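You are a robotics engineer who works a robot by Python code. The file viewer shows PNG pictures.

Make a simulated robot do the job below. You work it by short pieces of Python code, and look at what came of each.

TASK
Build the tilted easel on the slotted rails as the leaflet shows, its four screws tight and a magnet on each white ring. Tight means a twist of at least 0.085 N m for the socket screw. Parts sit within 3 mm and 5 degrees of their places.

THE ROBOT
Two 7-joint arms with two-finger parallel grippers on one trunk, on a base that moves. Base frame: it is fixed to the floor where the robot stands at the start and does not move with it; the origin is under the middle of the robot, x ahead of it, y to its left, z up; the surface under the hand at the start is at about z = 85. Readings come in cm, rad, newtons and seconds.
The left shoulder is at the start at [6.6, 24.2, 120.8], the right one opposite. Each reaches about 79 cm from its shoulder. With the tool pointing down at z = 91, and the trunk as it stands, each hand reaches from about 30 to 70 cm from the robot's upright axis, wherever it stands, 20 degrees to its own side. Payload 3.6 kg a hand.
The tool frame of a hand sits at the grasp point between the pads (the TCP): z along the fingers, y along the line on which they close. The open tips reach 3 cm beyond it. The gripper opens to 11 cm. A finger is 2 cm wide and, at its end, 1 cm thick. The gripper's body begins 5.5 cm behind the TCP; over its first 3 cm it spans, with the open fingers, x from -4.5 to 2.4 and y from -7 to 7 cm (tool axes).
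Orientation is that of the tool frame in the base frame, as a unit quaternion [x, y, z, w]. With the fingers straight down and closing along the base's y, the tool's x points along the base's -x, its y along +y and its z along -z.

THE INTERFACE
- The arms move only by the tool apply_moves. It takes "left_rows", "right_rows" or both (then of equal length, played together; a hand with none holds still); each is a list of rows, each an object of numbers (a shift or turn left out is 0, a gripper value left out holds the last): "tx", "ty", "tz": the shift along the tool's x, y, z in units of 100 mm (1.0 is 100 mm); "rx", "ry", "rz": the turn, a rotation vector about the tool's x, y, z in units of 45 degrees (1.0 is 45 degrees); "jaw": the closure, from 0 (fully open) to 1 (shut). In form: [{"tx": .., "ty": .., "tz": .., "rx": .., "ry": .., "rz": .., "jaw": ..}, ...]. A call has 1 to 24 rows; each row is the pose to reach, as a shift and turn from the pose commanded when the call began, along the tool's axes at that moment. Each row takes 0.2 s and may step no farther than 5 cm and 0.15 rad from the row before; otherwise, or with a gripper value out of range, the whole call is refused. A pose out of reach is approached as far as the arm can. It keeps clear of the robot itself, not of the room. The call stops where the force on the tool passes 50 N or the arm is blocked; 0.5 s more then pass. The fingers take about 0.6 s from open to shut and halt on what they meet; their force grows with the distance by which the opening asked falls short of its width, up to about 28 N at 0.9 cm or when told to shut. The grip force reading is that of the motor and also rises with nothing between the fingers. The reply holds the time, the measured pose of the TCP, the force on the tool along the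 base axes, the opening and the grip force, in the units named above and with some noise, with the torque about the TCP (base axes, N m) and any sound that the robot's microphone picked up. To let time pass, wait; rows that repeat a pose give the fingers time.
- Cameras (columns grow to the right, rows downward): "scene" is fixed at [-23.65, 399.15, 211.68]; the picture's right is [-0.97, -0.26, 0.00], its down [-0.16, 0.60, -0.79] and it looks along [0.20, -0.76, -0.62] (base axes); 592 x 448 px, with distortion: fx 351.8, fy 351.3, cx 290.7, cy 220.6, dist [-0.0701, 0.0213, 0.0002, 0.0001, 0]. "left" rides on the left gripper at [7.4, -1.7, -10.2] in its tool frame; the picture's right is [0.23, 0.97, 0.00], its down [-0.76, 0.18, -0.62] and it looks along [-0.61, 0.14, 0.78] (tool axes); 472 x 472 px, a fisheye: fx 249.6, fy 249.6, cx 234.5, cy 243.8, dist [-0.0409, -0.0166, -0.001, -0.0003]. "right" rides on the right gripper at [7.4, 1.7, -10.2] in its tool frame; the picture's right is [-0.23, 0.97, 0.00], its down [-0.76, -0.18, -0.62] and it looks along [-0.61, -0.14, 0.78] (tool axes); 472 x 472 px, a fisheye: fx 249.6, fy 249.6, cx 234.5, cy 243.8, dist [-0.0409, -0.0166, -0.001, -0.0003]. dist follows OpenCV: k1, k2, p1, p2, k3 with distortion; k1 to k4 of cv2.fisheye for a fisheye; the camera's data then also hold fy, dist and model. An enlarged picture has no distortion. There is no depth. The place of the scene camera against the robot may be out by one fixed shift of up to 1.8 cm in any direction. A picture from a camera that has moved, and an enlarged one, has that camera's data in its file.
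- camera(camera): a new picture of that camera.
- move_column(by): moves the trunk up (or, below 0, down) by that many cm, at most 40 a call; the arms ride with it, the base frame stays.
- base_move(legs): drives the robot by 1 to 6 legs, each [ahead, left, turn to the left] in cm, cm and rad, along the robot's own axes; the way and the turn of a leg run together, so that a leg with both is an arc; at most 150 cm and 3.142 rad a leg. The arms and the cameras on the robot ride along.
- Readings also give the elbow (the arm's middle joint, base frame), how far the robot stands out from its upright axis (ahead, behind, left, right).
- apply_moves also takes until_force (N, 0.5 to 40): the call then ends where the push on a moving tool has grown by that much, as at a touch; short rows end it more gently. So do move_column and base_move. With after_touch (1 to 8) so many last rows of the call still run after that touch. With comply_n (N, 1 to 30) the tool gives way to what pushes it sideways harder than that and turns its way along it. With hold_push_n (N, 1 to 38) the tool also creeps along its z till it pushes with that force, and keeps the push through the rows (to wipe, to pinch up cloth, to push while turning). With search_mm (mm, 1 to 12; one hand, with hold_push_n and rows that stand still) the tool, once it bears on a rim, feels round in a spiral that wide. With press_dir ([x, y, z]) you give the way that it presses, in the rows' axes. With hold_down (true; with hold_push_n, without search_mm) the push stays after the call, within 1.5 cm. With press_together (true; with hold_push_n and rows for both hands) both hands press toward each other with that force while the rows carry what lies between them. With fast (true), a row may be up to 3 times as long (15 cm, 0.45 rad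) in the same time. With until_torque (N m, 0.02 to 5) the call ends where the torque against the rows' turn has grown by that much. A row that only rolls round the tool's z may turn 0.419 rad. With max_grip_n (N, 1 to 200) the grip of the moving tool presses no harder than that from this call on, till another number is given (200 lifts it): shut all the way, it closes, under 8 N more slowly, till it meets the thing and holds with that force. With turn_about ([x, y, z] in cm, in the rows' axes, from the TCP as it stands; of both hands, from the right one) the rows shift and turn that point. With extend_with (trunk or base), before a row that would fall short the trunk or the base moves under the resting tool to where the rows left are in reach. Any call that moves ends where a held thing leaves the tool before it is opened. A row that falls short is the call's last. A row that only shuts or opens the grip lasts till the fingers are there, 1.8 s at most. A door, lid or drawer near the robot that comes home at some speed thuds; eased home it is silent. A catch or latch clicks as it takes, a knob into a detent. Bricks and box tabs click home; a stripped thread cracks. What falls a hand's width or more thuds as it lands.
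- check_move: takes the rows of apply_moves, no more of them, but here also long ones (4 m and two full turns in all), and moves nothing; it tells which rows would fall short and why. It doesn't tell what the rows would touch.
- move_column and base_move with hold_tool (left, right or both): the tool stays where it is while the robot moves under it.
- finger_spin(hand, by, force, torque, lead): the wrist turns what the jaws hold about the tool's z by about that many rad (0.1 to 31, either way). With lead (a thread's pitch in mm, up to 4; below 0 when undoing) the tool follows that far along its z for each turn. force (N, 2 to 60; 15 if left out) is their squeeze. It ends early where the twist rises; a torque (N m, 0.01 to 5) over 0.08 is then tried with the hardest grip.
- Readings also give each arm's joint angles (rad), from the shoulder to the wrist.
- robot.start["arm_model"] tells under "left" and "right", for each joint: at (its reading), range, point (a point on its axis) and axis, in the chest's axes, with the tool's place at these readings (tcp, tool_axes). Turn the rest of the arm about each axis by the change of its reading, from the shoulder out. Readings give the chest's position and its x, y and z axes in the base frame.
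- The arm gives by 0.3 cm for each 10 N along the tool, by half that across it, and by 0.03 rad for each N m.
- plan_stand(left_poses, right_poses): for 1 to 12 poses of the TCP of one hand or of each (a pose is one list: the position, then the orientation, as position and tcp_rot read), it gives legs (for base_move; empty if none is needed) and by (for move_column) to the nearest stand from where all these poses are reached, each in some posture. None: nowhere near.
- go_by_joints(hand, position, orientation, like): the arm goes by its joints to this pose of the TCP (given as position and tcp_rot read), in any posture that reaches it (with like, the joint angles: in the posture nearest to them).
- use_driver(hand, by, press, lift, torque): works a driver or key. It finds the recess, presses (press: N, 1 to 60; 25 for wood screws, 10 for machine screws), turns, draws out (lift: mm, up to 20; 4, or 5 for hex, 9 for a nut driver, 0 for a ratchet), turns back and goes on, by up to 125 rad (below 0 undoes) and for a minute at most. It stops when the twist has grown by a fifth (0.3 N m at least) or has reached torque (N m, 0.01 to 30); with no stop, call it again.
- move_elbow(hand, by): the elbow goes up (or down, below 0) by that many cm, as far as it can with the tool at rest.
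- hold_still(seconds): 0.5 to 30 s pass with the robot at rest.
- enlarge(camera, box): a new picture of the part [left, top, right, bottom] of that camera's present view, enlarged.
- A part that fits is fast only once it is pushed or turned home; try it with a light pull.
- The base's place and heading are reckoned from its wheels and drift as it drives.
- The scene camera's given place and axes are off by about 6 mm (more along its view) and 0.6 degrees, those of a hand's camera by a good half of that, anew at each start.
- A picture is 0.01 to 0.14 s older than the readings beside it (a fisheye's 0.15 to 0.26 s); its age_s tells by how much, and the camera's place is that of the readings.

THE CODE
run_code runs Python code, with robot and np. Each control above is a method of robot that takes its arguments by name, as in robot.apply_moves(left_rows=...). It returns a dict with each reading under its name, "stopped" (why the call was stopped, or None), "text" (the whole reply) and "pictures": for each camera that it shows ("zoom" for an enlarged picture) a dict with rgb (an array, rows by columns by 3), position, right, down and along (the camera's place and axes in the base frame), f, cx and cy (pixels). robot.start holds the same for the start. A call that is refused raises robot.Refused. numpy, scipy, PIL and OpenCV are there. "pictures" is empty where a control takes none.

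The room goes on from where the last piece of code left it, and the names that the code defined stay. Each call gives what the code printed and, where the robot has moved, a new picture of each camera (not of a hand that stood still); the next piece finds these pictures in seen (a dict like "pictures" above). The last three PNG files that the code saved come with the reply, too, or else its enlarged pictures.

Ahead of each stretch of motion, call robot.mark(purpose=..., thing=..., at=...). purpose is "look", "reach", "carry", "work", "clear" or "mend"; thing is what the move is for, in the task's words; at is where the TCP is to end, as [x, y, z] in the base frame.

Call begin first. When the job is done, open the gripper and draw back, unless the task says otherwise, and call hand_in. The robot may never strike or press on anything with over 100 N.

Request:
begin()

```text
The code runs in /workdir/runs/start0.
time_s: 0.0
left_position: [42.65, 35.08, 121.58]
left_tcp_rot: [-0.001, 1.0, 0.0, 0.0]
left_wrist_force: [-0.4, -0.9, -1.0]
left_torque: [-0.02, -0.01, -0.03]
left_grip_width: 11.01
left_grasp_force: 0.1
left_joint angles: [2.381, 1.091, -1.805, 1.772, 2.861, -2.393, 1.609]
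left_elbow: [20.02, 50.64, 131.11]
right_position: [41.02, -3.49, 118.02]
right_tcp_rot: [-0.001, 1.0, 0.001, 0.0]
right_wrist_force: [-0.3, -0.1, -0.5]
right_torque: [0.01, 0.01, 0.01]
right_grip_width: 10.98
right_grasp_force: 0.0
right_joint angles: [2.243, 0.318, -1.695, 1.731, -1.651, 1.876, -2.367]
right_elbow: [32.64, -31.13, 136.28]
trunk travel left (down, up): [-32.3, 44.0]
robot x, y, heading: [-0.52, 0.07, 0.003]
stands out: [47.8, 29.1, 57.5, 37.0]
chest position: [4.68, 0.03, 120.94]
chest axes: [[0.9918, 0.0, -0.1278], [0.0, 1.0, -0.0001], [0.1278, 0.0001, 0.9918]]
at 0 s; pictures: scene, right, left
```

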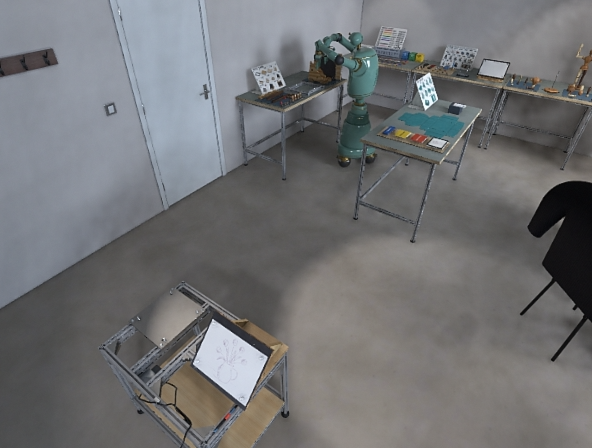

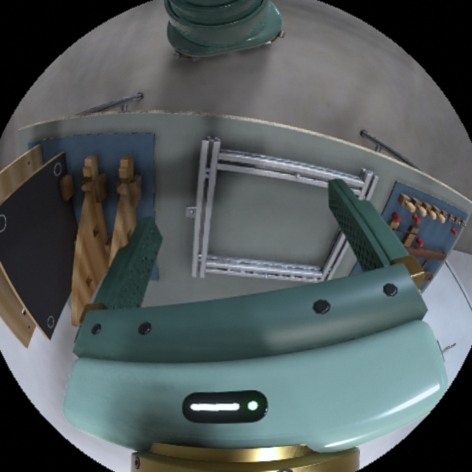

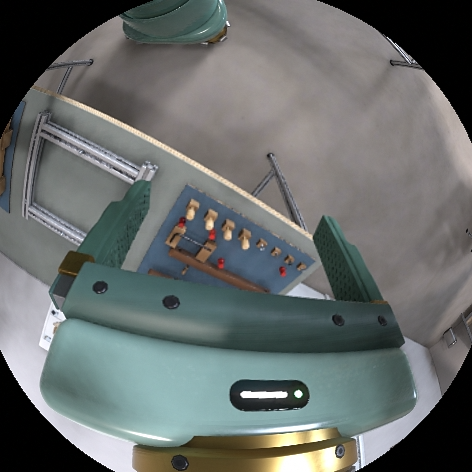

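```python
import json
from PIL import Image
print(robot.start.keys())
print(robot.start['arm_model'])
for k,v in robot.start['pictures'].items():
    print(k,{a:b for a,b in v.items() if a!='rgb'})
r=robot.enlarge(camera='scene',box=[230,40,350,130])
print(r['text'])
r=robot.enlarge(camera='scene',box=[245,55,295,100])
r=robot.enlarge(camera='scene',box=[90,270,300,448])
```

```text
dict_keys(['stopped', 'text', 'time_s', 'left_position', 'left_tcp_rot', 'left_wrist_force', 'left_torque', 'left_grip_width', 'left_grasp_force', 'left_joint angles', 'left_elbow', 'right_position', 'right_tcp_rot', 'right_wrist_force', 'right_torque', 'right_grip_width', 'right_grasp_force', 'right_joint angles', 'right_elbow', 'trunk travel left (down, up)', 'robot x, y, heading', 'stands out', 'chest position', 'chest axes', 'pictures', 'arm_model'])
{'left': {'at': [2.3815, 1.09048, -1.8045, 1.77133, 2.8599, -2.39197, 1.60867], 'range': [[-1.15192, 2.96706], [-0.40143, 2.56563], [-2.56563, 2.56563], [0.03491, 2.51327], [-2.86234, 2.86234], [-2.86234, 2.86234], [-3.00197, 3.00197]], 'point': [[1.94, 17.35, 0.02], [1.94, 24.15, 0.02], [4.91, 32.45, 3.16], [14.09, 50.51, 11.84], [21.74, 47.1, 16.66], [35.12, 35.01, 24.3], [35.83, 35.01, 18.84]], 'axis': [[0.0, -1.0, -0.0001], [-0.7251, -0.0001, 0.6887], [-0.3182, -0.8868, -0.3351], [0.5639, 0.1071, -0.8189], [-0.6835, 0.6171, -0.39], [-0.9225, 0.0319, 0.3847], [-0.1286, 0.0002, 0.9917]], 'slides': [False, False, False, False, False, False, False], 'tcp': [37.56, 35.01, 5.46], 'tool_axes': [[-0.9917, -0.0011, -0.1286], [-0.0011, 1.0, -0.0003], [0.1286, -0.0002, -0.9917]]}, 'right': {'at': [2.24345, 0.31852, -1.69471, 1.73154, -1.65178, 1.87675, -2.36667], 'range': [[-1.15192, 2.96706], [-0.40143, 2.56563], [-2.56563, 2.56563], [0.03491, 2.51327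], [-2.86234, 2.86234], [-2.86234, 2.86234], [-3.00197, 3.00197]], 'point': [[1.94, -17.39, 0.02], [1.94, -24.19, 0.02], [8.89, -27.12, 5.56], [26.04, -31.21, 18.77], [30.14, -22.64, 20.53], [34.0, -3.44, 20.56], [34.7, -3.44, 15.1]], 'axis': [[0.0, -1.0, -0.0001], [0.6235, 0.0001, -0.7819], [0.7425, -0.3132, 0.5921], [-0.5884, 0.1173, 0.8], [0.197, 0.9804, 0.0012], [-0.537, 0.6188, -0.5733], [0.1278, 0.0003, -0.9918]], 'slides': [False, False, False, False, False, False, False], 'tcp': [36.43, -3.43, 1.71], 'tool_axes': [[-0.9918, 0.0, -0.1278], [-0.0001, 1.0, 0.0002], [0.1278, 0.0003, -0.9918]]}}
scene {'position': array([-23.65, 399.15, 211.68]), 'right': array([-0.9666, -0.2564,  0.    ]), 'down': array([-0.1584,  0.597 , -0.7864]), 'along': array([ 0.2016, -0.7601, -0.6177]), 'f': 351.8, 'cx': 290.7, 'cy': 220.6, 'fy': 351.3, 'dist': array([-0.0701,  0.0213,  0.0002,  0.0001,  0.    ]), 'model': 'radial', 'age_s': 0.109}
right {'position': array([ 33.71,  -1.74, 128.24]), 'right': array([ 0.227 ,  0.9739, -0.0018]), 'down': array([ 0.7624, -0.1766,  0.6226]), 'along': array([ 0.606 , -0.1427, -0.7826]), 'f': 249.6, 'cx': 234.5, 'cy': 243.8, 'fy': 249.6, 'dist': array([-0.0409, -0.0166, -0.001 , -0.0003]), 'model': 'fisheye', 'age_s': 0.211}
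left {'position': array([ 35.27,  33.22, 131.72]), 'right': array([-0.2285,  0.9736, -0.001 ]), 'down': array([0.761 , 0.1792, 0.6235]), 'along': array([ 0.6072,  0.1416, -0.7818]), 'f': 249.6, 'cx': 234.5, 'cy': 243.8, 'fy': 249.6, 'dist': array([-0.0409, -0.0166, -0.001 , -0.0003]), 'model': 'fisheye', 'age_s': 0.218}
4.83 times; it has an f, cx and cy of its own
at 0 s; pictures: 002_zoom.png, 003_zoom.png, 004_zoom.png
```

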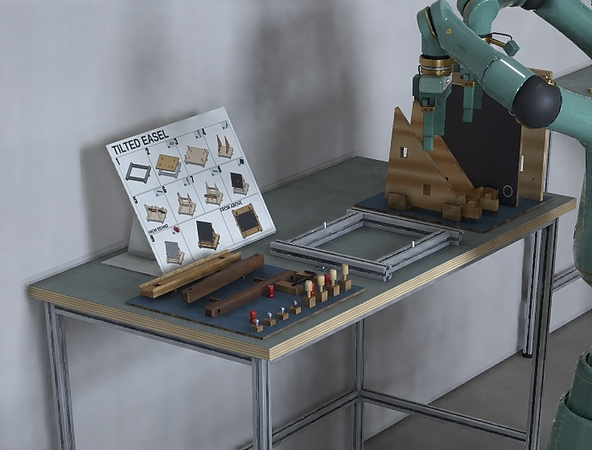

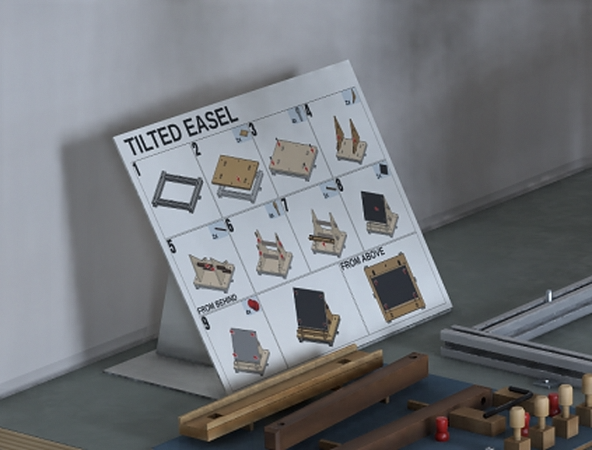

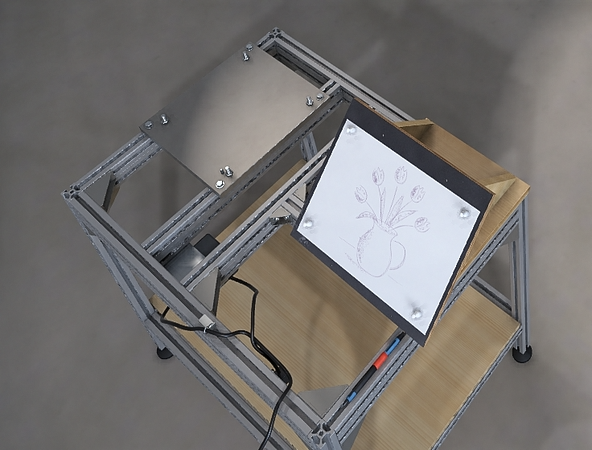

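```python
r=robot.enlarge(camera='left',box=[130,170,330,330])
print(r['text']); print({a:b for a,b in r['pictures']['zoom'].items() if a!='rgb'}, r['pictures']['zoom']['rgb'].shape)
r=robot.enlarge(camera='right',box=[170,110,400,320])
r=robot.enlarge(camera='right',box=[0,110,200,360])
```

```text
2.10 times; it has an f, cx and cy of its own
{'position': array([ 35.27,  33.22, 131.72]), 'right': array([-0.2285,  0.9736, -0.001 ]), 'down': array([0.761 , 0.1792, 0.6235]), 'along': array([ 0.6072,  0.1416, -0.7818]), 'f': 524.6, 'cx': 248.0, 'cy': 219.9, 'age_s': 0.218} (472, 472, 3)
at 0 s; pictures: 005_zoom.png, 006_zoom.png, 007_zoom.png
```

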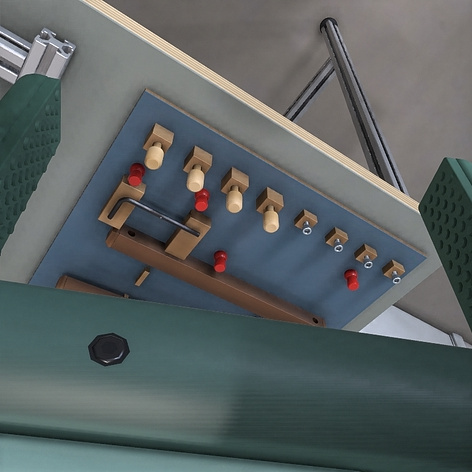

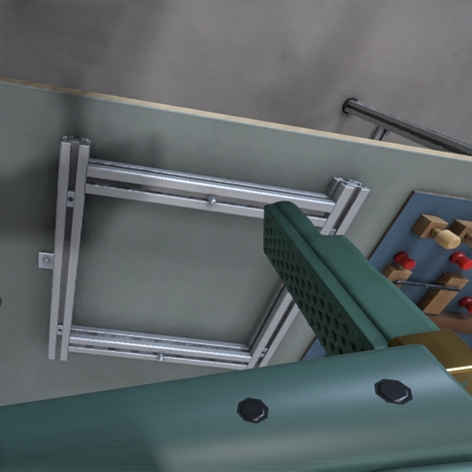

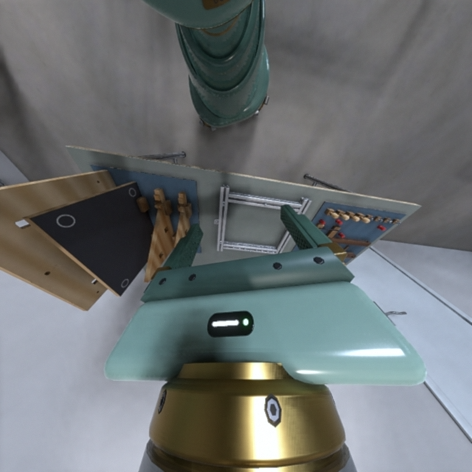

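```python
import cv2, time
from scipy.spatial.transform import Rotation as Rot
np.set_printoptions(precision=3,suppress=True,linewidth=160)
def ray(p,u,v):
    fy=p.get('fy',p['f'])
    K=np.array([[p['f'],0,p['cx']],[0,fy,p['cy']],[0,0,1.]])
    pt=np.array([[[u,v]]],float)
    m=p.get('model')
    if m=='fisheye':
        x,y=(u-p['cx'])/p['f'],(v-p['cy'])/fy
        td=np.hypot(x,y); t=td; k=p['dist']
        for i in range(30):
            t=t-(t*(1+k[0]*t**2+k[1]*t**4+k[2]*t**6+k[3]*t**8)-td)/(1+3*k[0]*t**2+5*k[1]*t**4+7*k[2]*t**6+9*k[3]*t**8)
        s=np.sin(t)/max(td,1e-9)
        d=np.array([x*s,y*s,np.cos(t)])
    elif m=='radial':
        x,y=cv2.undistortPoints(pt,K,np.array(p['dist']))[0,0]; d=np.array([x,y,1])
    else:
        d=np.array([(u-p['cx'])/p['f'],(v-p['cy'])/fy,1])
    w=d[0]*np.array(p['right'])+d[1]*np.array(p['down'])+d[2]*np.array(p['along'])
    return np.array(p['position'],float),w/np.linalg.norm(w)
def onz(p,u,v,z):
    o,d=ray(p,u,v); return o+d*(z-o[2])/d[2]
def onplane(p,u,v,P,n):
    o,d=ray(p,u,v); n=np.array(n,float); return o+d*((np.array(P)-o)@n)/(d@n)
def proj(p,X):
    X=np.atleast_2d(np.array(X,float))-np.array(p['position'])
    c=np.stack([X@np.array(p['right']),X@np.array(p['down']),X@np.array(p['along'])],1)
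    fy=p.get('fy',p['f']); m=p.get('model')
    if m=='fisheye':
        r=np.hypot(c[:,0],c[:,1]); t=np.arctan2(r,c[:,2]); k=p['dist']
        td=t*(1+k[0]*t**2+k[1]*t**4+k[2]*t**6+k[3]*t**8); s=td/np.maximum(r,1e-9)
        x,y=c[:,0]*s,c[:,1]*s
    else:
        x,y=c[:,0]/c[:,2],c[:,1]/c[:,2]
        if m=='radial':
            k=p['dist']; r2=x*x+y*y; s=1+k[0]*r2+k[1]*r2**2+k[4]*r2**3
            x,y=x*s+2*k[2]*x*y+k[3]*(r2+2*x*x),y*s+k[2]*(r2+2*y*y)+2*k[3]*x*y
    o=np.stack([p['f']*x+p['cx'],fy*y+p['cy']],1)
    return o[0] if len(o)==1 else o
def tri(*obs):
    A=np.zeros((3,3));b=np.zeros(3);rs=[]
    for p,u,v in obs:
        o,d=ray(p,u,v);M=np.eye(3)-np.outer(d,d);A+=M;b+=M@o;rs.append((o,M))
    X=np.linalg.solve(A,b)
    return X,np.array([np.linalg.norm(M@(X-o)) for o,M in rs])
def zoom(cam,box):
    return robot.enlarge(camera=cam,box=[int(round(b)) for b in box])['pictures']['zoom']
def save(p,name,scale=1):
    im=Image.fromarray(np.array(p['rgb'] if isinstance(p,dict) else p).astype(np.uint8))
    if scale!=1: im=im.resize((int(im.width*scale),int(im.height*scale)),Image.LANCZOS)
    im.save(name)
S0=robot.start['pictures']
sA=zoom('scene',[250,72,310,117]); save(sA,'sA.png',2)
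sB=zoom('scene',[290,50,350,95]); save(sB,'sB.png',2)
sC=zoom('scene',[245,57,295,97]); save(sC,'sC.png',2)
print(sA['f'],sB['f'],sC['f'])
```

```text
3414.8 3370.5 3800.5
at 0 s; pictures: sA.png, sB.png, sC.png
```

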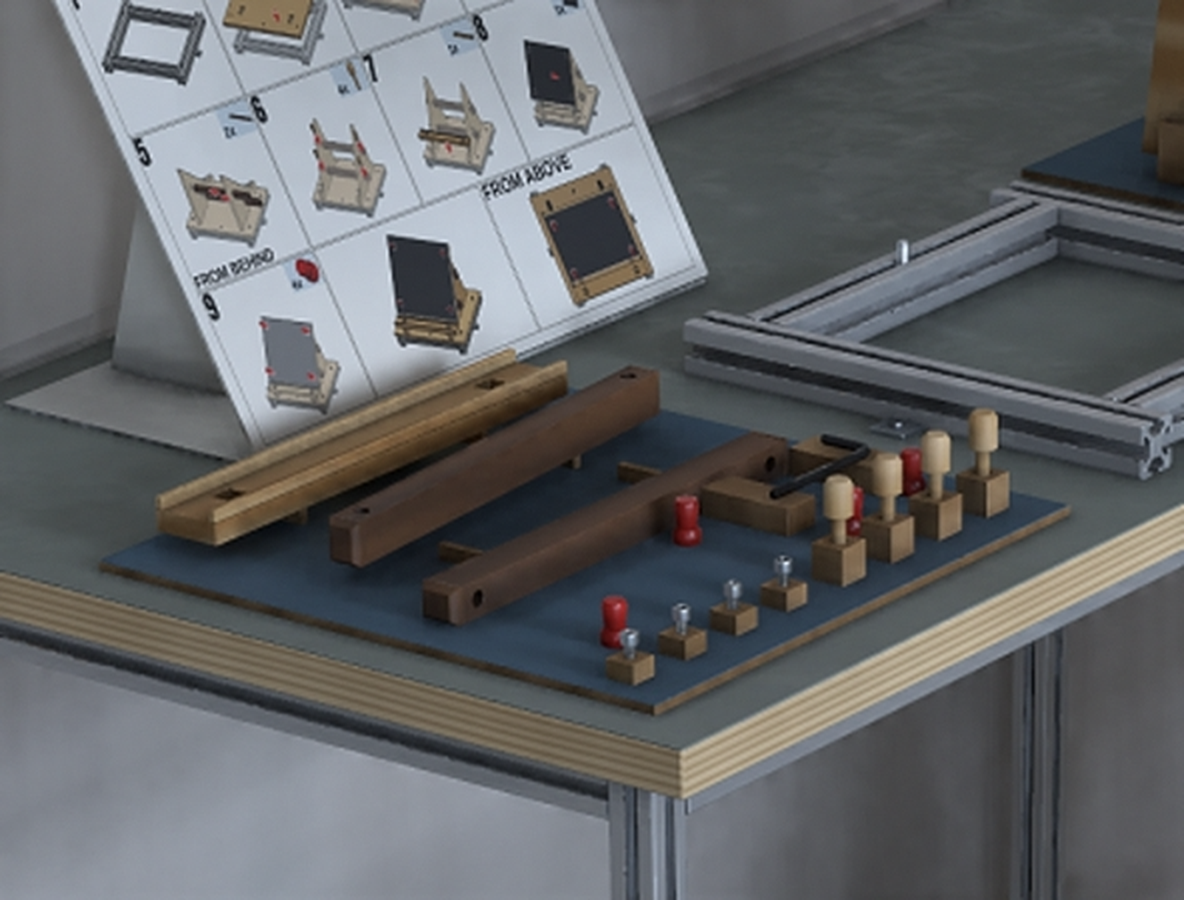

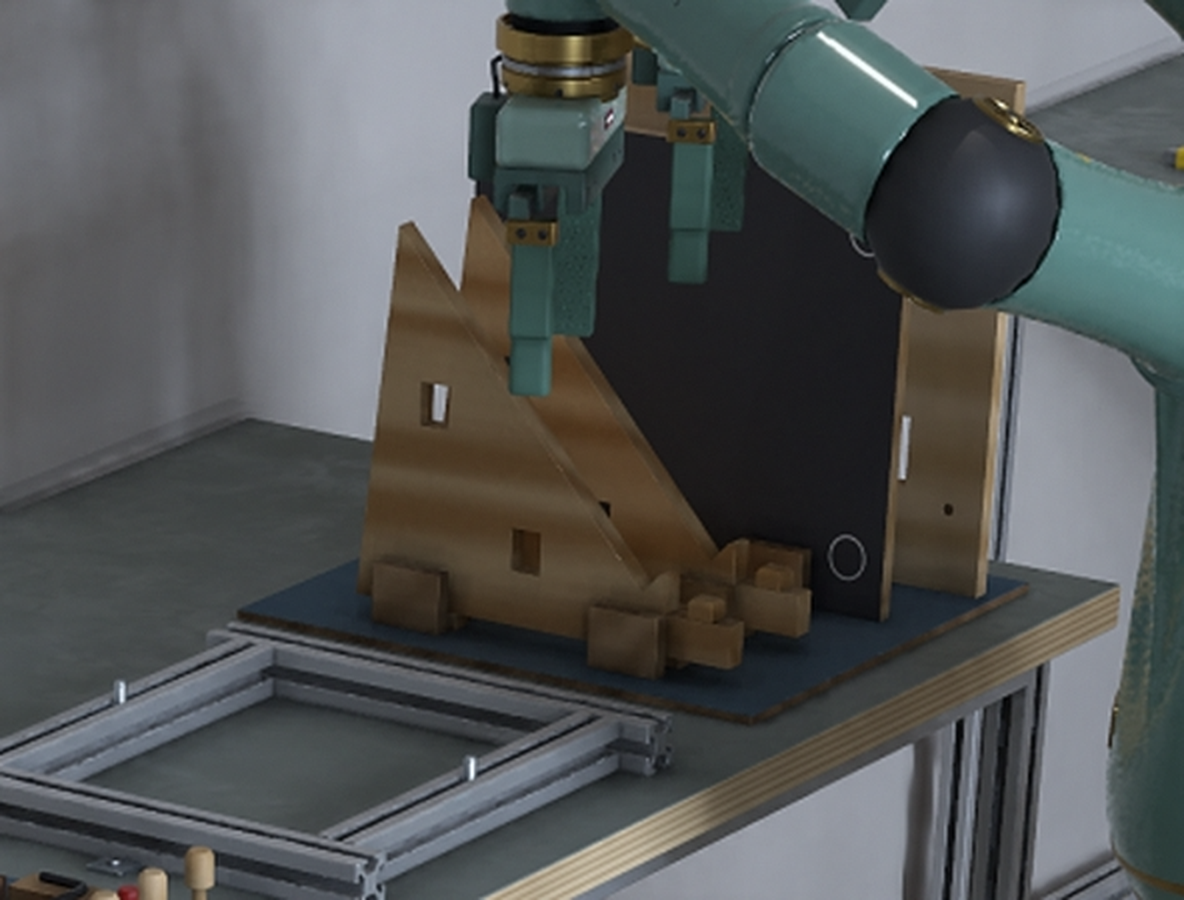

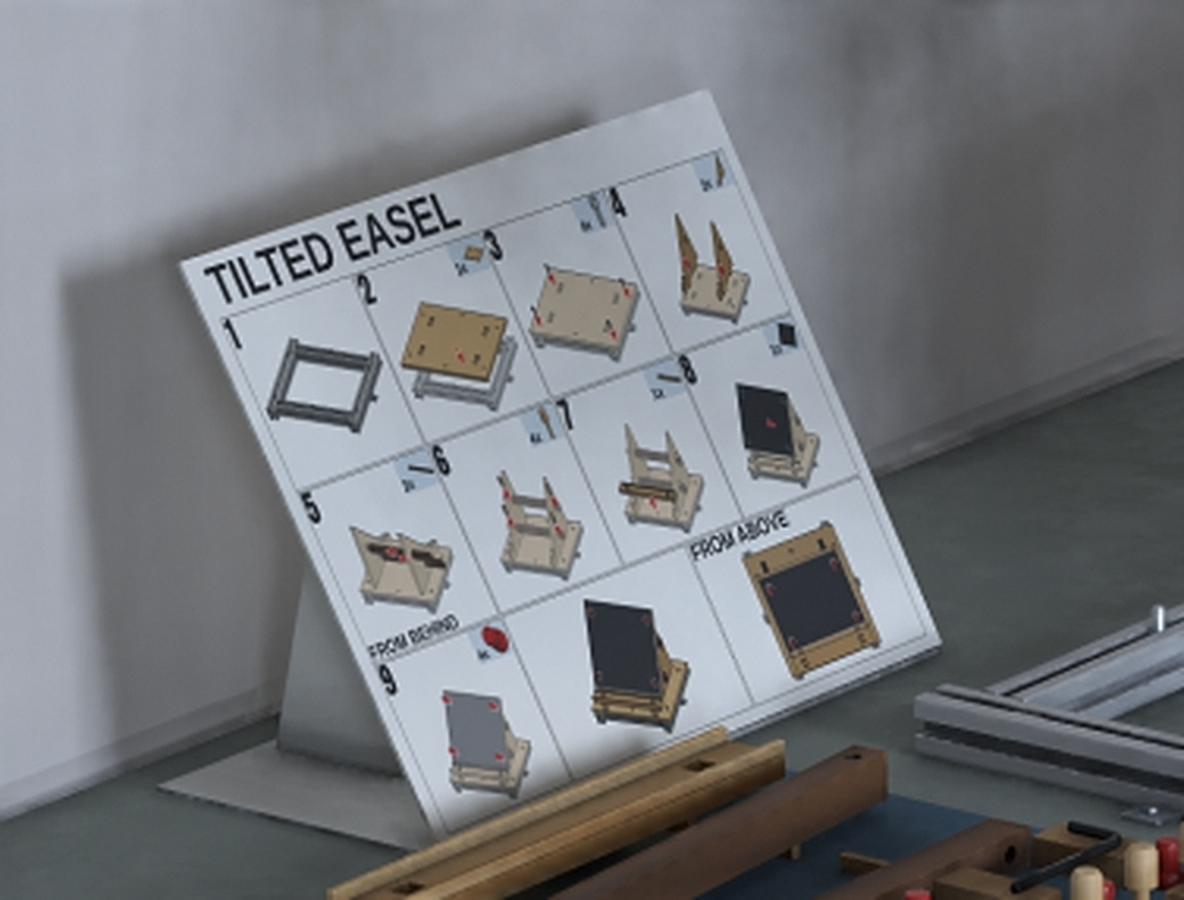

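```python
def h(*a): return [x/2-0.25 for x in a]
print('leaflet bottom right',onz(sC,*h(942,648),85.3),'bottom left',onz(sC,*h(437,845),85.3))
print('leaflet stand',onz(sC,*h(160,788),85))
print('table corner near-left',onz(sA,*h(682,752),85))
print('table corner near-right',onz(sB,*h(1117,586),85))
print('table corner far-right',onz(sB,*h(250,419),85))
print('mat L',[onz(sA,*h(*q),85.5) for q in [(655,706),(1069,505),(101,563)]])
print('mat R',[onz(sB,*h(*q),85.5) for q in [(752,716),(1028,582),(238,611)]])
print('pins',onz(sB,*h(121,700),88),onz(sB,*h(471,779),88))
R0=S0['right'];L0=S0['left']
zr=zoom('right',[185,125,290,230]);save(zr,'a.png',2)
zr2=zoom('right',[180,200,290,300]);save(zr2,'b.png',2)
zl=zoom('left',[160,185,260,285]);save(zl,'c.png',2)
```

```text
leaflet bottom right [88.124 -0.55  85.3  ] bottom left [104.103  36.267  85.3  ]
leaflet stand [120.824  30.73   85.   ]
table corner near-left [69.252 72.81  85.   ]
table corner near-right [ 22.786 -46.276  85.   ]
table corner far-right [ 84.536 -69.225  85.   ]
mat L [array([71.944, 68.291, 85.5  ]), array([58.384, 33.345, 85.5  ]), array([106.36 ,  55.548,  85.5  ])]
mat R [array([ 40.264, -12.721,  85.5  ]), array([ 28.142, -43.927,  85.5  ]), array([ 74.894, -25.22 ,  85.5  ])]
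pins [75.561  2.008 88.   ] [52.571 11.012 88.   ]
at 0 s; pictures: a.png, b.png, c.png
```

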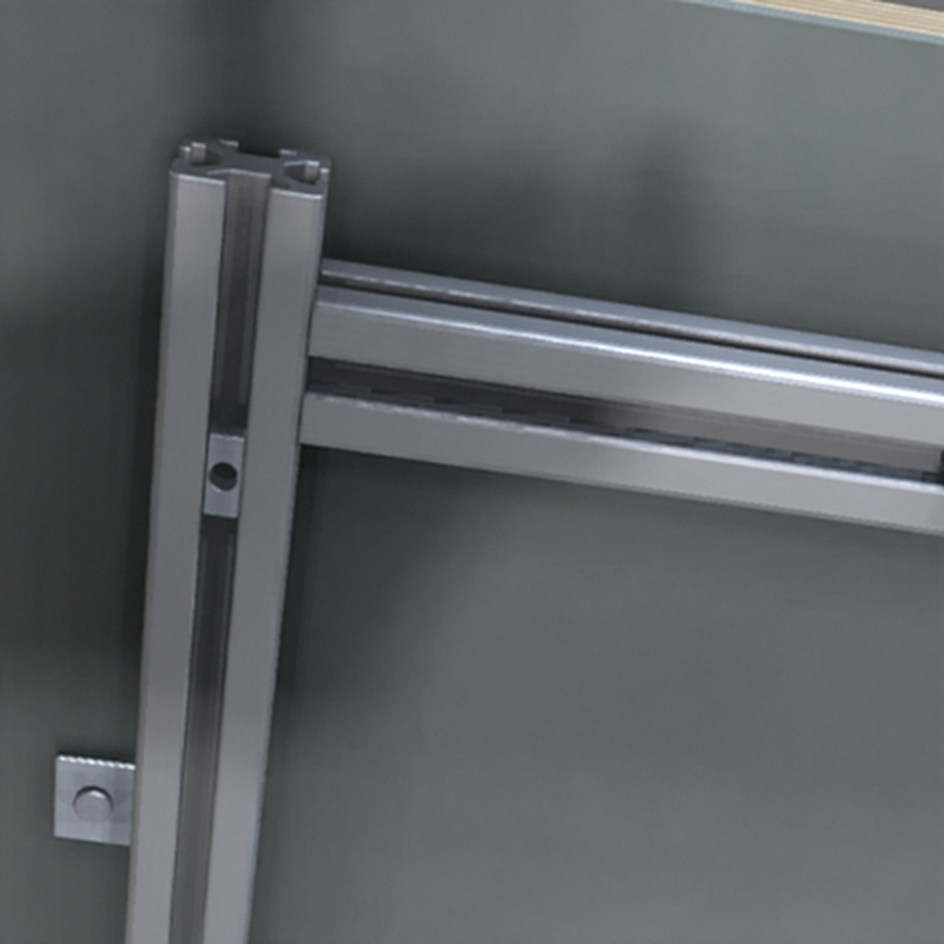

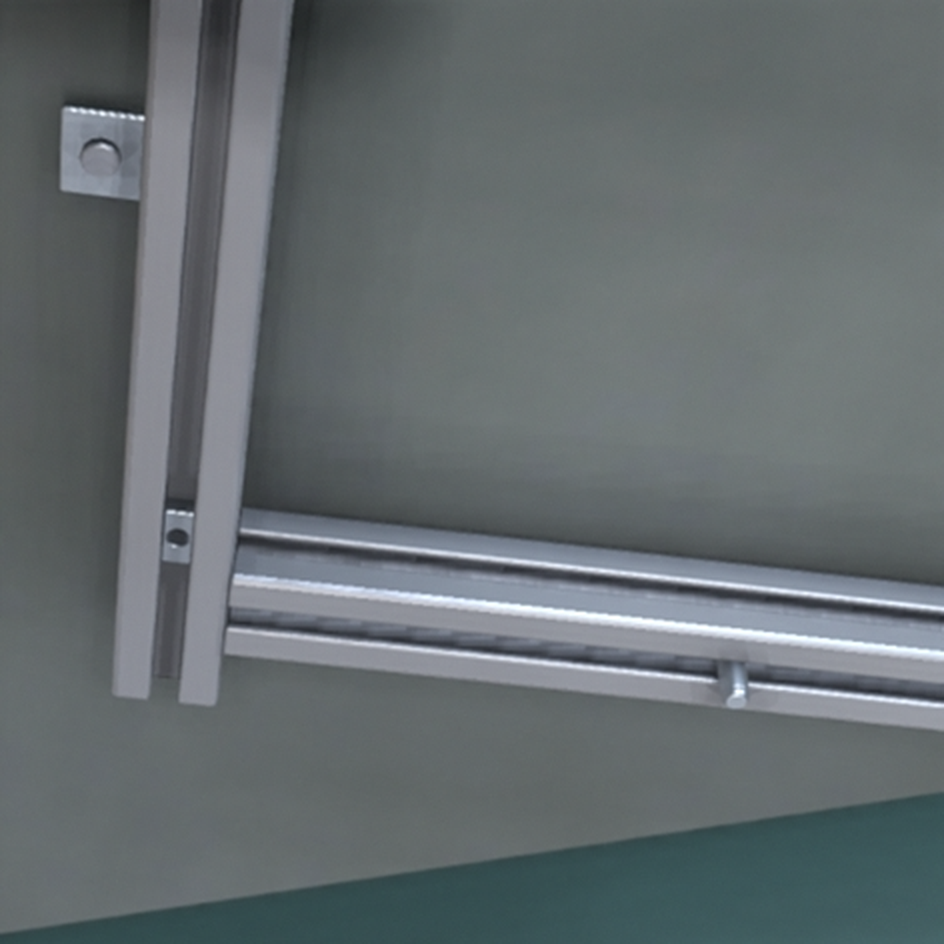

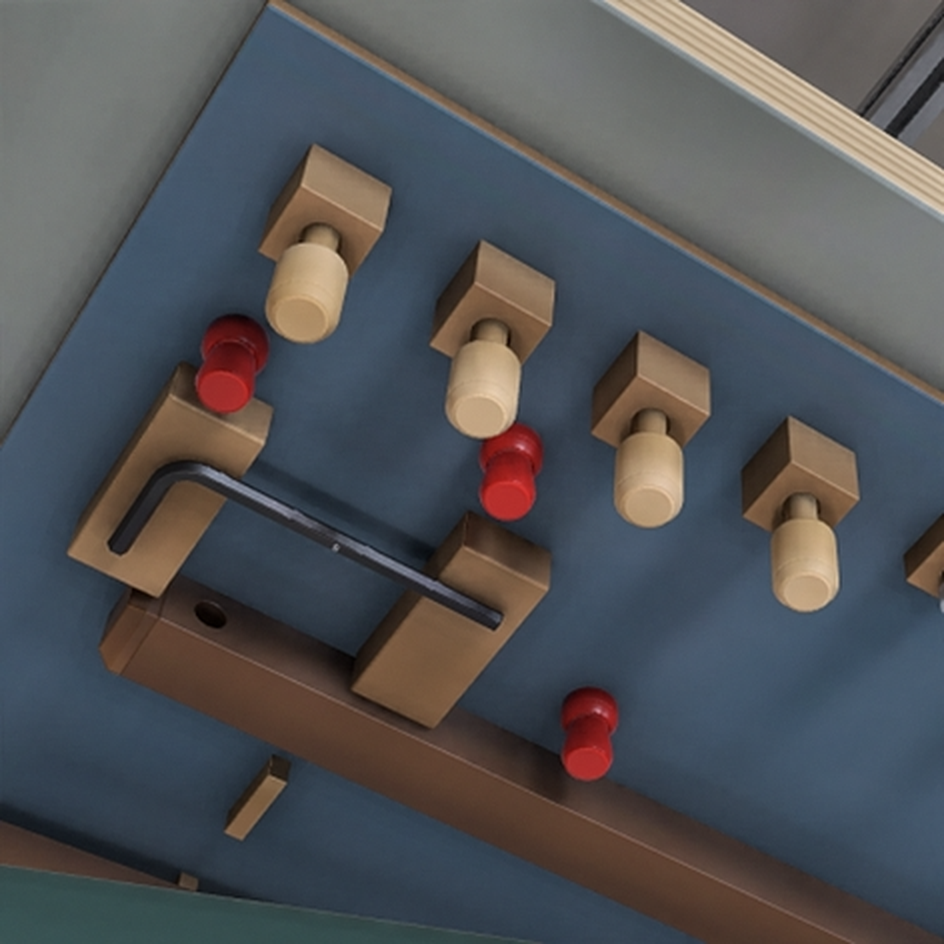

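```python
from scipy.spatial.transform import Slerp
ST=dict(robot.start)
def upd(r):
    for k,v in r.items():
        if k not in('pictures',): ST[k]=v
    return r
def pose(hand): return np.array(ST[hand+'_position'],float),Rot.from_quat(ST[hand+'_tcp_rot'])
YAW=np.radians(-21.3)
E1=np.array([np.cos(YAW),np.sin(YAW),0]);E2=np.array([-np.sin(YAW),np.cos(YAW),0]);E3=np.array([0,0,1.])
def frame(z,y):
    z=np.array(z,float);z/=np.linalg.norm(z);y=np.array(y,float);y=y-z*(y@z);y/=np.linalg.norm(y)
    return Rot.from_matrix(np.stack([np.cross(y,z),y,z],1))
def row(p0,R0,p,R,jaw=None):
    t=R0.inv().apply(np.array(p)-p0)/10; r=(R0.inv()*R).as_rotvec()/(np.pi/4)
    d=dict(tx=t[0],ty=t[1],tz=t[2],rx=r[0],ry=r[1],rz=r[2])
    if jaw is not None: d['jaw']=min(1,max(0,jaw))
    return {k:float(v) for k,v in d.items()}
def jw(w): return 1-w/11.0
def dense(p0,R0,wps,blend=3.0):
    P=[np.array(p0,float)]+[np.array(w[0],float) for w in wps];Q=[R0]+[w[1] for w in wps]
    ps=[];qs=[];seg=[]
    for i in range(len(P)-1):
        L=max(np.linalg.norm(P[i+1]-P[i]),(Q[i].inv()*Q[i+1]).magnitude()*33,0.05);n=max(2,int(L/0.1))
        s=np.arange(n)/n
        ps.append(P[i]+s[:,None]*(P[i+1]-P[i]));qs.append(Slerp([0,1],Rot.concatenate([Q[i],Q[i+1]]))(s).as_quat());seg.append(i+s)
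    ps=np.vstack(ps+[P[-1][None]]);qs=np.vstack(qs+[Q[-1].as_quat()[None]]);seg=np.concatenate(seg+[[len(P)-1]])
    for i in range(1,len(qs)):
        if qs[i]@qs[i-1]<0: qs[i]*=-1
    k=int(blend/0.1)
    if k>0 and len(P)>2:
        N=len(ps);cp=np.vstack([np.zeros(3),np.cumsum(ps,0)]);cq=np.vstack([np.zeros(4),np.cumsum(qs,0)])
        i=np.arange(N);w=np.minimum(np.minimum(i,N-1-i),k)
        ps=(cp[i+w+1]-cp[i-w])/(2*w+1)[:,None];qs=(cq[i+w+1]-cq[i-w]);qs/=np.linalg.norm(qs,axis=1)[:,None]
    return ps,Rot.from_quat(qs),seg
def plan(p0,R0,wps,step=4.0,rstep=0.135,blend=3.0,n=None):
    ps,Rs,seg=dense(p0,R0,wps,blend)
    c=np.maximum(np.linalg.norm(np.diff(ps,axis=0),axis=1)/step,(Rs[:-1].inv()*Rs[1:]).magnitude()/rstep)
    c=np.concatenate([[0],np.cumsum(c+1e-9)])
    if n is None: n=max(1,int(np.ceil(c[-1]+ (1.0 if c[-1]>1.2 else 0))))
    w=np.ones(n)
    if n>2: w[0]=0.55;w[-1]=0.45
    s=np.cumsum(w)/w.sum()*c[-1]
    idx=np.interp(s,c,np.arange(len(c)));out=[]
    for f in idx:
        i=min(int(f),len(c)-2);a=f-i
        out.append((ps[i]*(1-a)+ps[i+1]*a,Slerp([0,1],Rs[i:i+2])([min(1,max(0,a))])[0],seg[i]*(1-a)+seg[i+1]*a))
    return out
def jawat(wps,s):
    j=None
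    for i,w in enumerate(wps):
        if len(w)>2 and w[2] is not None and s>i+1e-6: j=w[2]
    return j
def brief(r,hands=('left','right')):
    for hd in hands:
        p,R=pose(hd)
        print(hd,'p',p,'z',R.apply([0,0,1]),'y',R.apply([0,1,0]),'F',ST[hd+'_wrist_force'],'T',ST[hd+'_torque'],'w',ST[hd+'_grip_width'],'g',ST[hd+'_grasp_force'])
    if r is not None:
        print('t',r.get('time_s'),'stopped:',r.get('stopped'))
        known=('time_s','left_','right_','trunk travel','robot x','stands out','chest ')
        for l in r['text'].split('\n'):
            if not l.startswith(known): print('  |',l)
def check(hand,wps,**k):
    p0,R0=pose(hand);pl=plan(p0,R0,wps,**k)
    if len(pl)>24: pl=[pl[int(round(i))] for i in np.linspace(0,len(pl)-1,24)]
    r=robot.check_move(**{hand+'_rows':[row(p0,R0,p,R) for p,R,s in pl]});print(len(pl),r['text']);return r
def move(hand,wps,step=4.0,rstep=0.135,blend=3.0,quiet=False,**kw):
    p0,R0=pose(hand);pl=plan(p0,R0,wps,step,rstep,blend)
    nc=int(np.ceil(len(pl)/24));sz=int(np.ceil(len(pl)/nc))
    for c in range(0,len(pl),sz):
        ch=pl[c:c+sz]
        r=upd(robot.apply_moves(**{hand+'_rows':[row(p0,R0,p,R,jawat(wps,s)) for p,R,s in ch]},**kw))
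        if r['stopped']: break
        p0,R0=ch[-1][0],ch[-1][1]
    if not quiet: brief(r,(hand,))
    return r
a=np.radians(50)
Rl=frame(E1*np.sin(a)-E3*np.cos(a),E2)
pl_=np.array([59,32,122.])
print(pl_+Rl.apply([7.4,-1.7,-10.2]))
check('left',[(pl_,Rl)]);
```

```text
[ 46.671  34.982 122.888]
8 every row is in reach
at 0 s; pictures: scene
```

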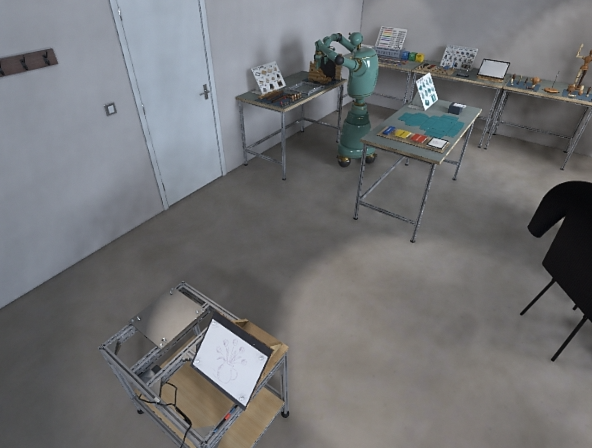

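```python
def shot(cam,box=None,tile=76,ov=8):
    base=robot.camera(camera=cam)['pictures'][cam]
    if box is None: box=[20,20,452,320]
    nx=int(np.ceil((box[2]-box[0]-ov)/(tile-ov)));ny=int(np.ceil((box[3]-box[1]-ov)/(tile-ov)))
    T=[]
    for y in np.linspace(box[1],max(box[1],box[3]-tile),max(ny,1)):
        for x in np.linspace(box[0],max(box[0],box[2]-tile),max(nx,1)):
            if cam!='scene' and np.hypot(x+tile/2-234.5,y+tile/2-243.8)>235: continue
            try: T.append(zoom(cam,[x,y,x+tile,y+tile]))
            except robot.Refused as e: pass
    s=dict(base);s['tiles']=T;s['cam']=cam
    if cam!='scene': s['tcp']=pose(cam)
    return s
def sample(s,X):
    sh=X.shape[:-1];X=X.reshape(-1,3)
    uv=proj(s,X).astype(np.float32)
    out=cv2.remap(np.array(s['rgb'],np.uint8),uv[:,0].reshape(sh),uv[:,1].reshape(sh),cv2.INTER_CUBIC)
    best=np.zeros(sh)
    D=X-np.array(s['position']);c=np.stack([D@s['right'],D@s['down'],D@s['along']],1)
    ok=(c[:,2]>0.1).reshape(sh);x=(c[:,0]/np.maximum(c[:,2],.1)).reshape(sh);y=(c[:,1]/np.maximum(c[:,2],.1)).reshape(sh)
    for t in s.get('tiles',[]):
        H,W=t['rgb'].shape[:2]
        u=(t['f']*x+t['cx']).astype(np.float32);v=(t['f']*y+t['cy']).astype(np.float32)
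        m=np.minimum(np.minimum(u,W-1-u),np.minimum(v,H-1-v))
        sc=np.where(ok&(m>1),t['f']*(1+np.minimum(m,60)/600),0);sel=sc>best
        if sel.any():
            out[sel]=cv2.remap(np.array(t['rgb'],np.uint8),u,v,cv2.INTER_CUBIC)[sel];best[sel]=sc[sel]
    return out
def rect(s,O,ex,ey,xr,yr,ppc=30,grid=0,name=None,gain=1.0):
    xs=xr[0]+np.sign(xr[1]-xr[0])*np.arange(int(abs(xr[1]-xr[0])*ppc))/ppc;ys=yr[0]+np.sign(yr[1]-yr[0])*np.arange(int(abs(yr[1]-yr[0])*ppc))/ppc
    X=np.array(O,float)+xs[None,:,None]*np.array(ex)+ys[:,None,None]*np.array(ey)
    im=np.clip(sample(s,X).astype(float)*gain,0,255).astype(np.uint8)
    if grid:
        ov=im.copy()
        for g in np.arange(np.ceil(min(xr)/grid)*grid,max(xr),grid):
            u=int(round(abs(g-xr[0])*ppc));cv2.line(ov,(u,0),(u,im.shape[0]),(0,255,255),1);cv2.putText(im,'%g'%round(g,2),(u+2,12),0,0.42,(255,255,0),1);cv2.putText(ov,'%g'%round(g,2),(u+2,12),0,0.42,(255,255,0),1)
        for g in np.arange(np.ceil(min(yr)/grid)*grid,max(yr),grid):
            v=int(round(abs(g-yr[0])*ppc));cv2.line(ov,(0,v),(im.shape[1],v),(0,255,255),1);cv2.putText(im,'%g'%round(g,2),(2,v-2),0,0.42,(255,255,0),1);cv2.putText(ov,'%g'%round(g,2),(2,v-2),0,0.42,(255,255,0),1)
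        im=cv2.addWeighted(im,0.75,ov,0.25,0)
    if name: save(im,name)
    return im
def view(s,at,half=5,px=900,up=(0,0,1),name=None,gain=1.0):
    o=np.array(s['position'],float);d=np.array(at,float)-o;L=np.linalg.norm(d);d/=L
    r=np.cross(d,up);r/=np.linalg.norm(r);dn=np.cross(d,r)
    f=px/2*L/half;g=(np.arange(px)-(px-1)/2)/f
    X=o+L*(d+g[None,:,None]*r+g[:,None,None]*dn)
    p=dict(rgb=np.clip(sample(s,X).astype(float)*gain,0,255).astype(np.uint8),position=o,right=r,down=dn,along=d,f=f,cx=(px-1)/2,cy=(px-1)/2)
    if name: save(p,name)
    return p
t=time.time()
R0s=shot('right',[0,110,472,360]);L0s=shot('left',[0,100,330,300]);SC0=shot('scene',[235,45,345,125],tile=60)
print(time.time()-t,len(R0s['tiles']),len(L0s['tiles']))
O=np.array([64,6.5,0])
rect(R0s,O+88*E3,-E2,-E1,(-20,20),(-20,20),25,2,'a.png');
rect(L0s,O+88*E3,-E2,-E1,(-20,20),(-20,20),25,2,'b.png');
view(R0s,[50,-28,98],24,1000,E1,'c.png',1.4);
```

```text
69.48466920852661 28 15
at 0 s; pictures: a.png, b.png, c.png
```

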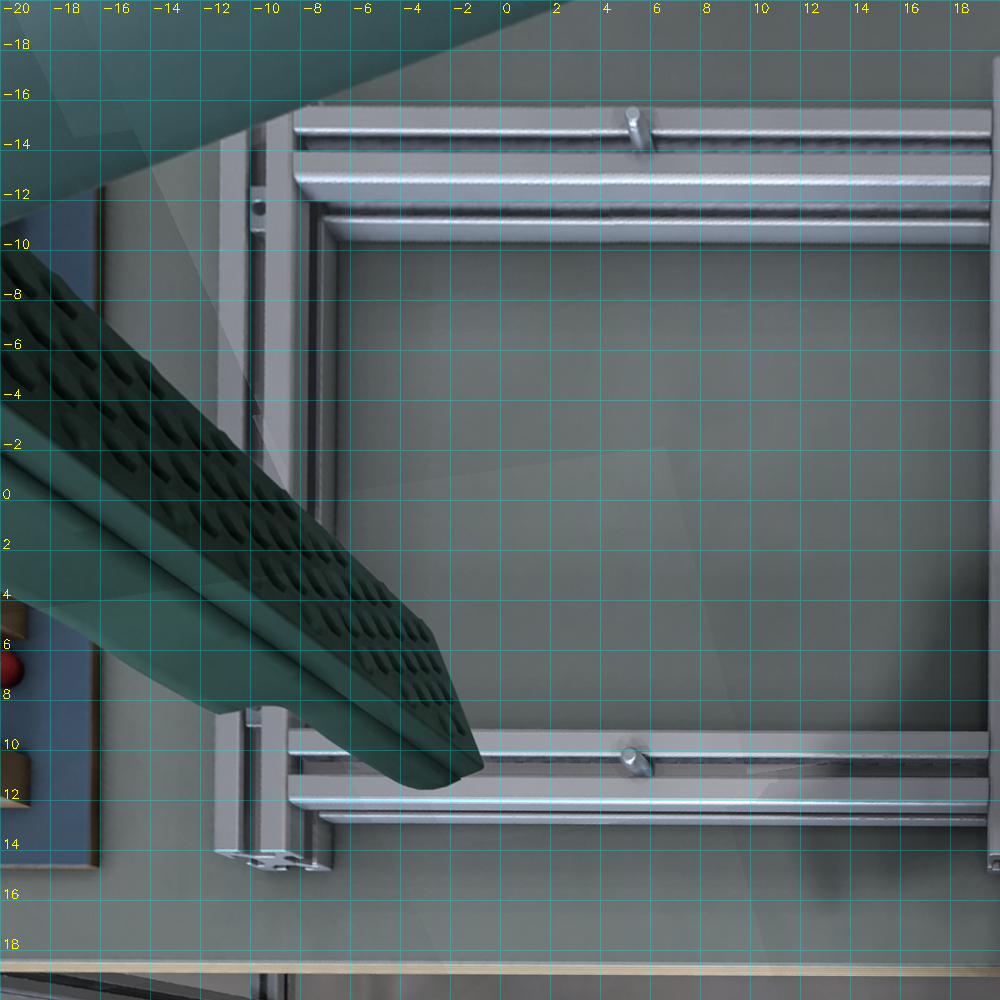

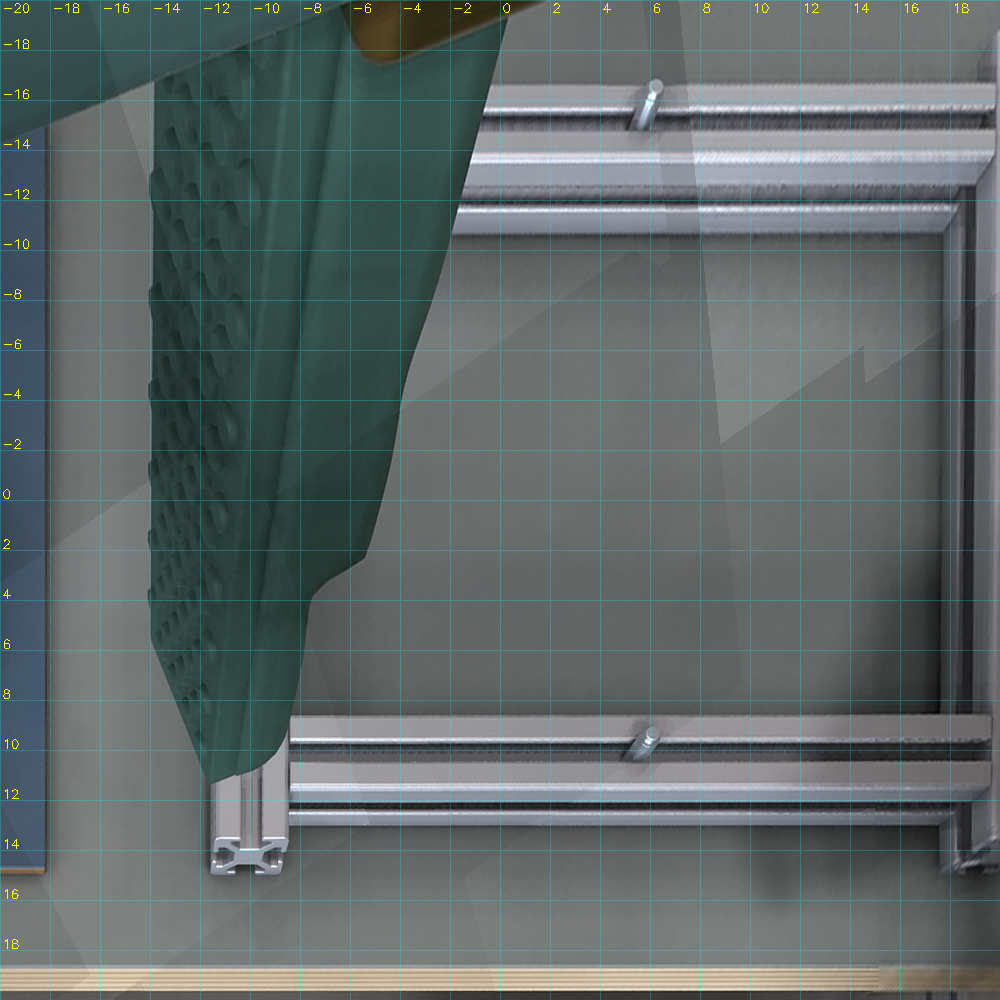

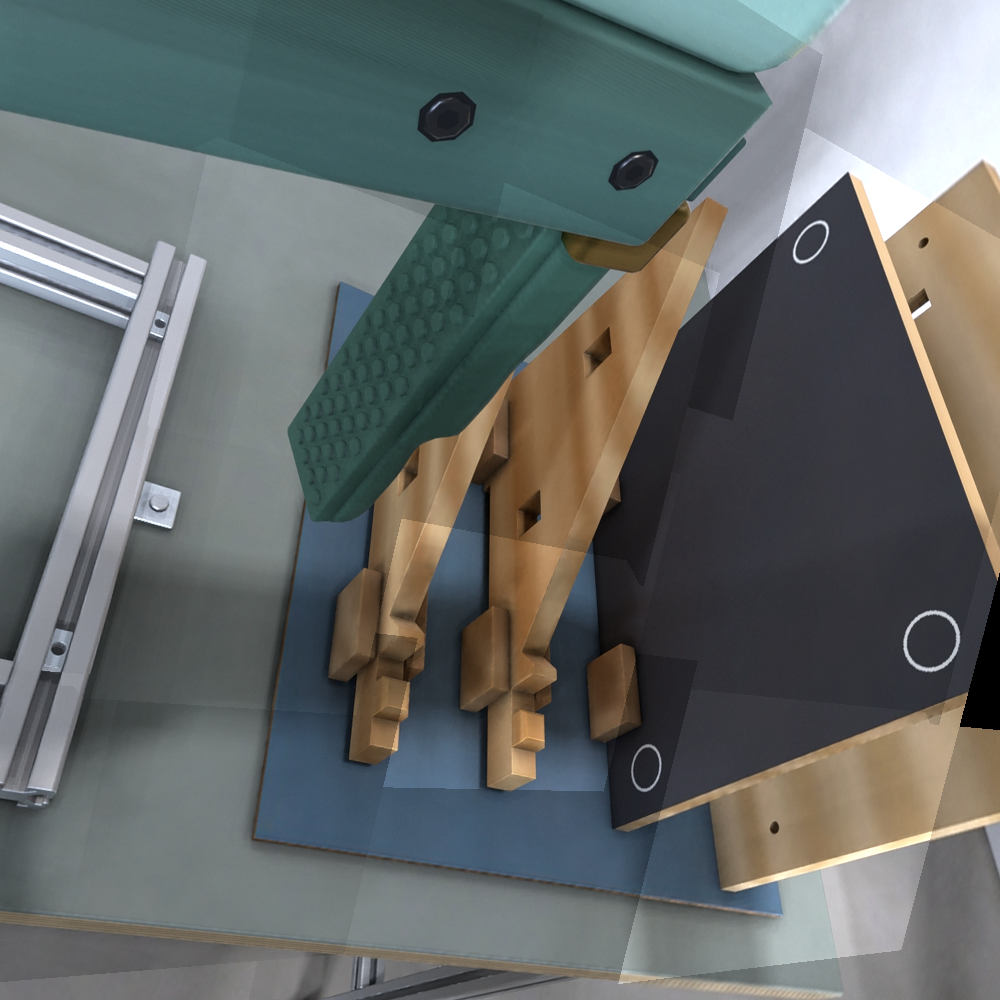

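```python
robot.mark(purpose='look',thing='leaflet',at=[62,27,122])
r=move('left',[(np.array([62,27,122.]),Rl)])
```

```text
left p [ 61.92  26.94 122.03] z [ 0.711 -0.276 -0.647] y [ 0.361  0.933 -0.002] F [0.5, 0.7, 0.3] T [0.0, 0.01, 0.01] w 11.01 g 0.1
t 2.8 stopped: None
  | left joints allow a turn about the tool's z of: [3.665, -2.269]
at 3 s; pictures: scene, left
```

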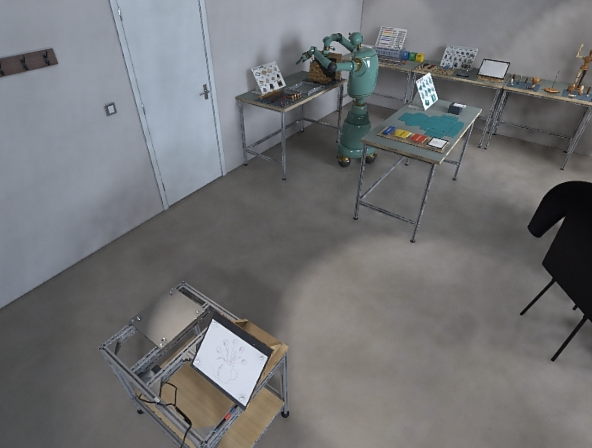

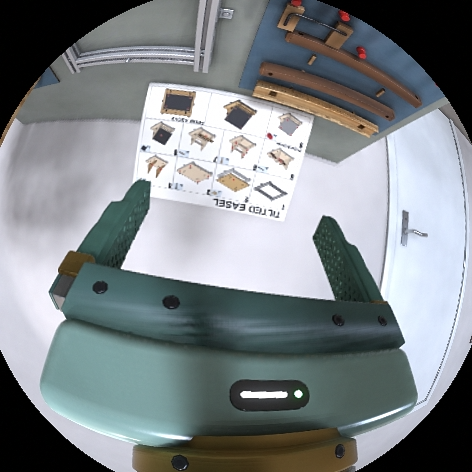

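```python
L1s=shot('left',[20,0,440,230],tile=72)
p=L1s
c=[tri((p,149,83),(sC,*h(942,648))),tri((p,313,113),(sC,*h(437,845))),tri((p,284,221),(sC,*h(180,263)))]
print(c)
v=view(L1s,[101,12,100],26,1400,name='a.png')
```

```text
[(array([ 91.315, -10.655,  82.533]), array([0.562, 0.562])), (array([105.762,  31.334,  83.464]), array([0.141, 0.141])), (array([119.478,  26.659, 110.418]), array([1.009, 1.009]))]
at 3 s; pictures: a.png
```

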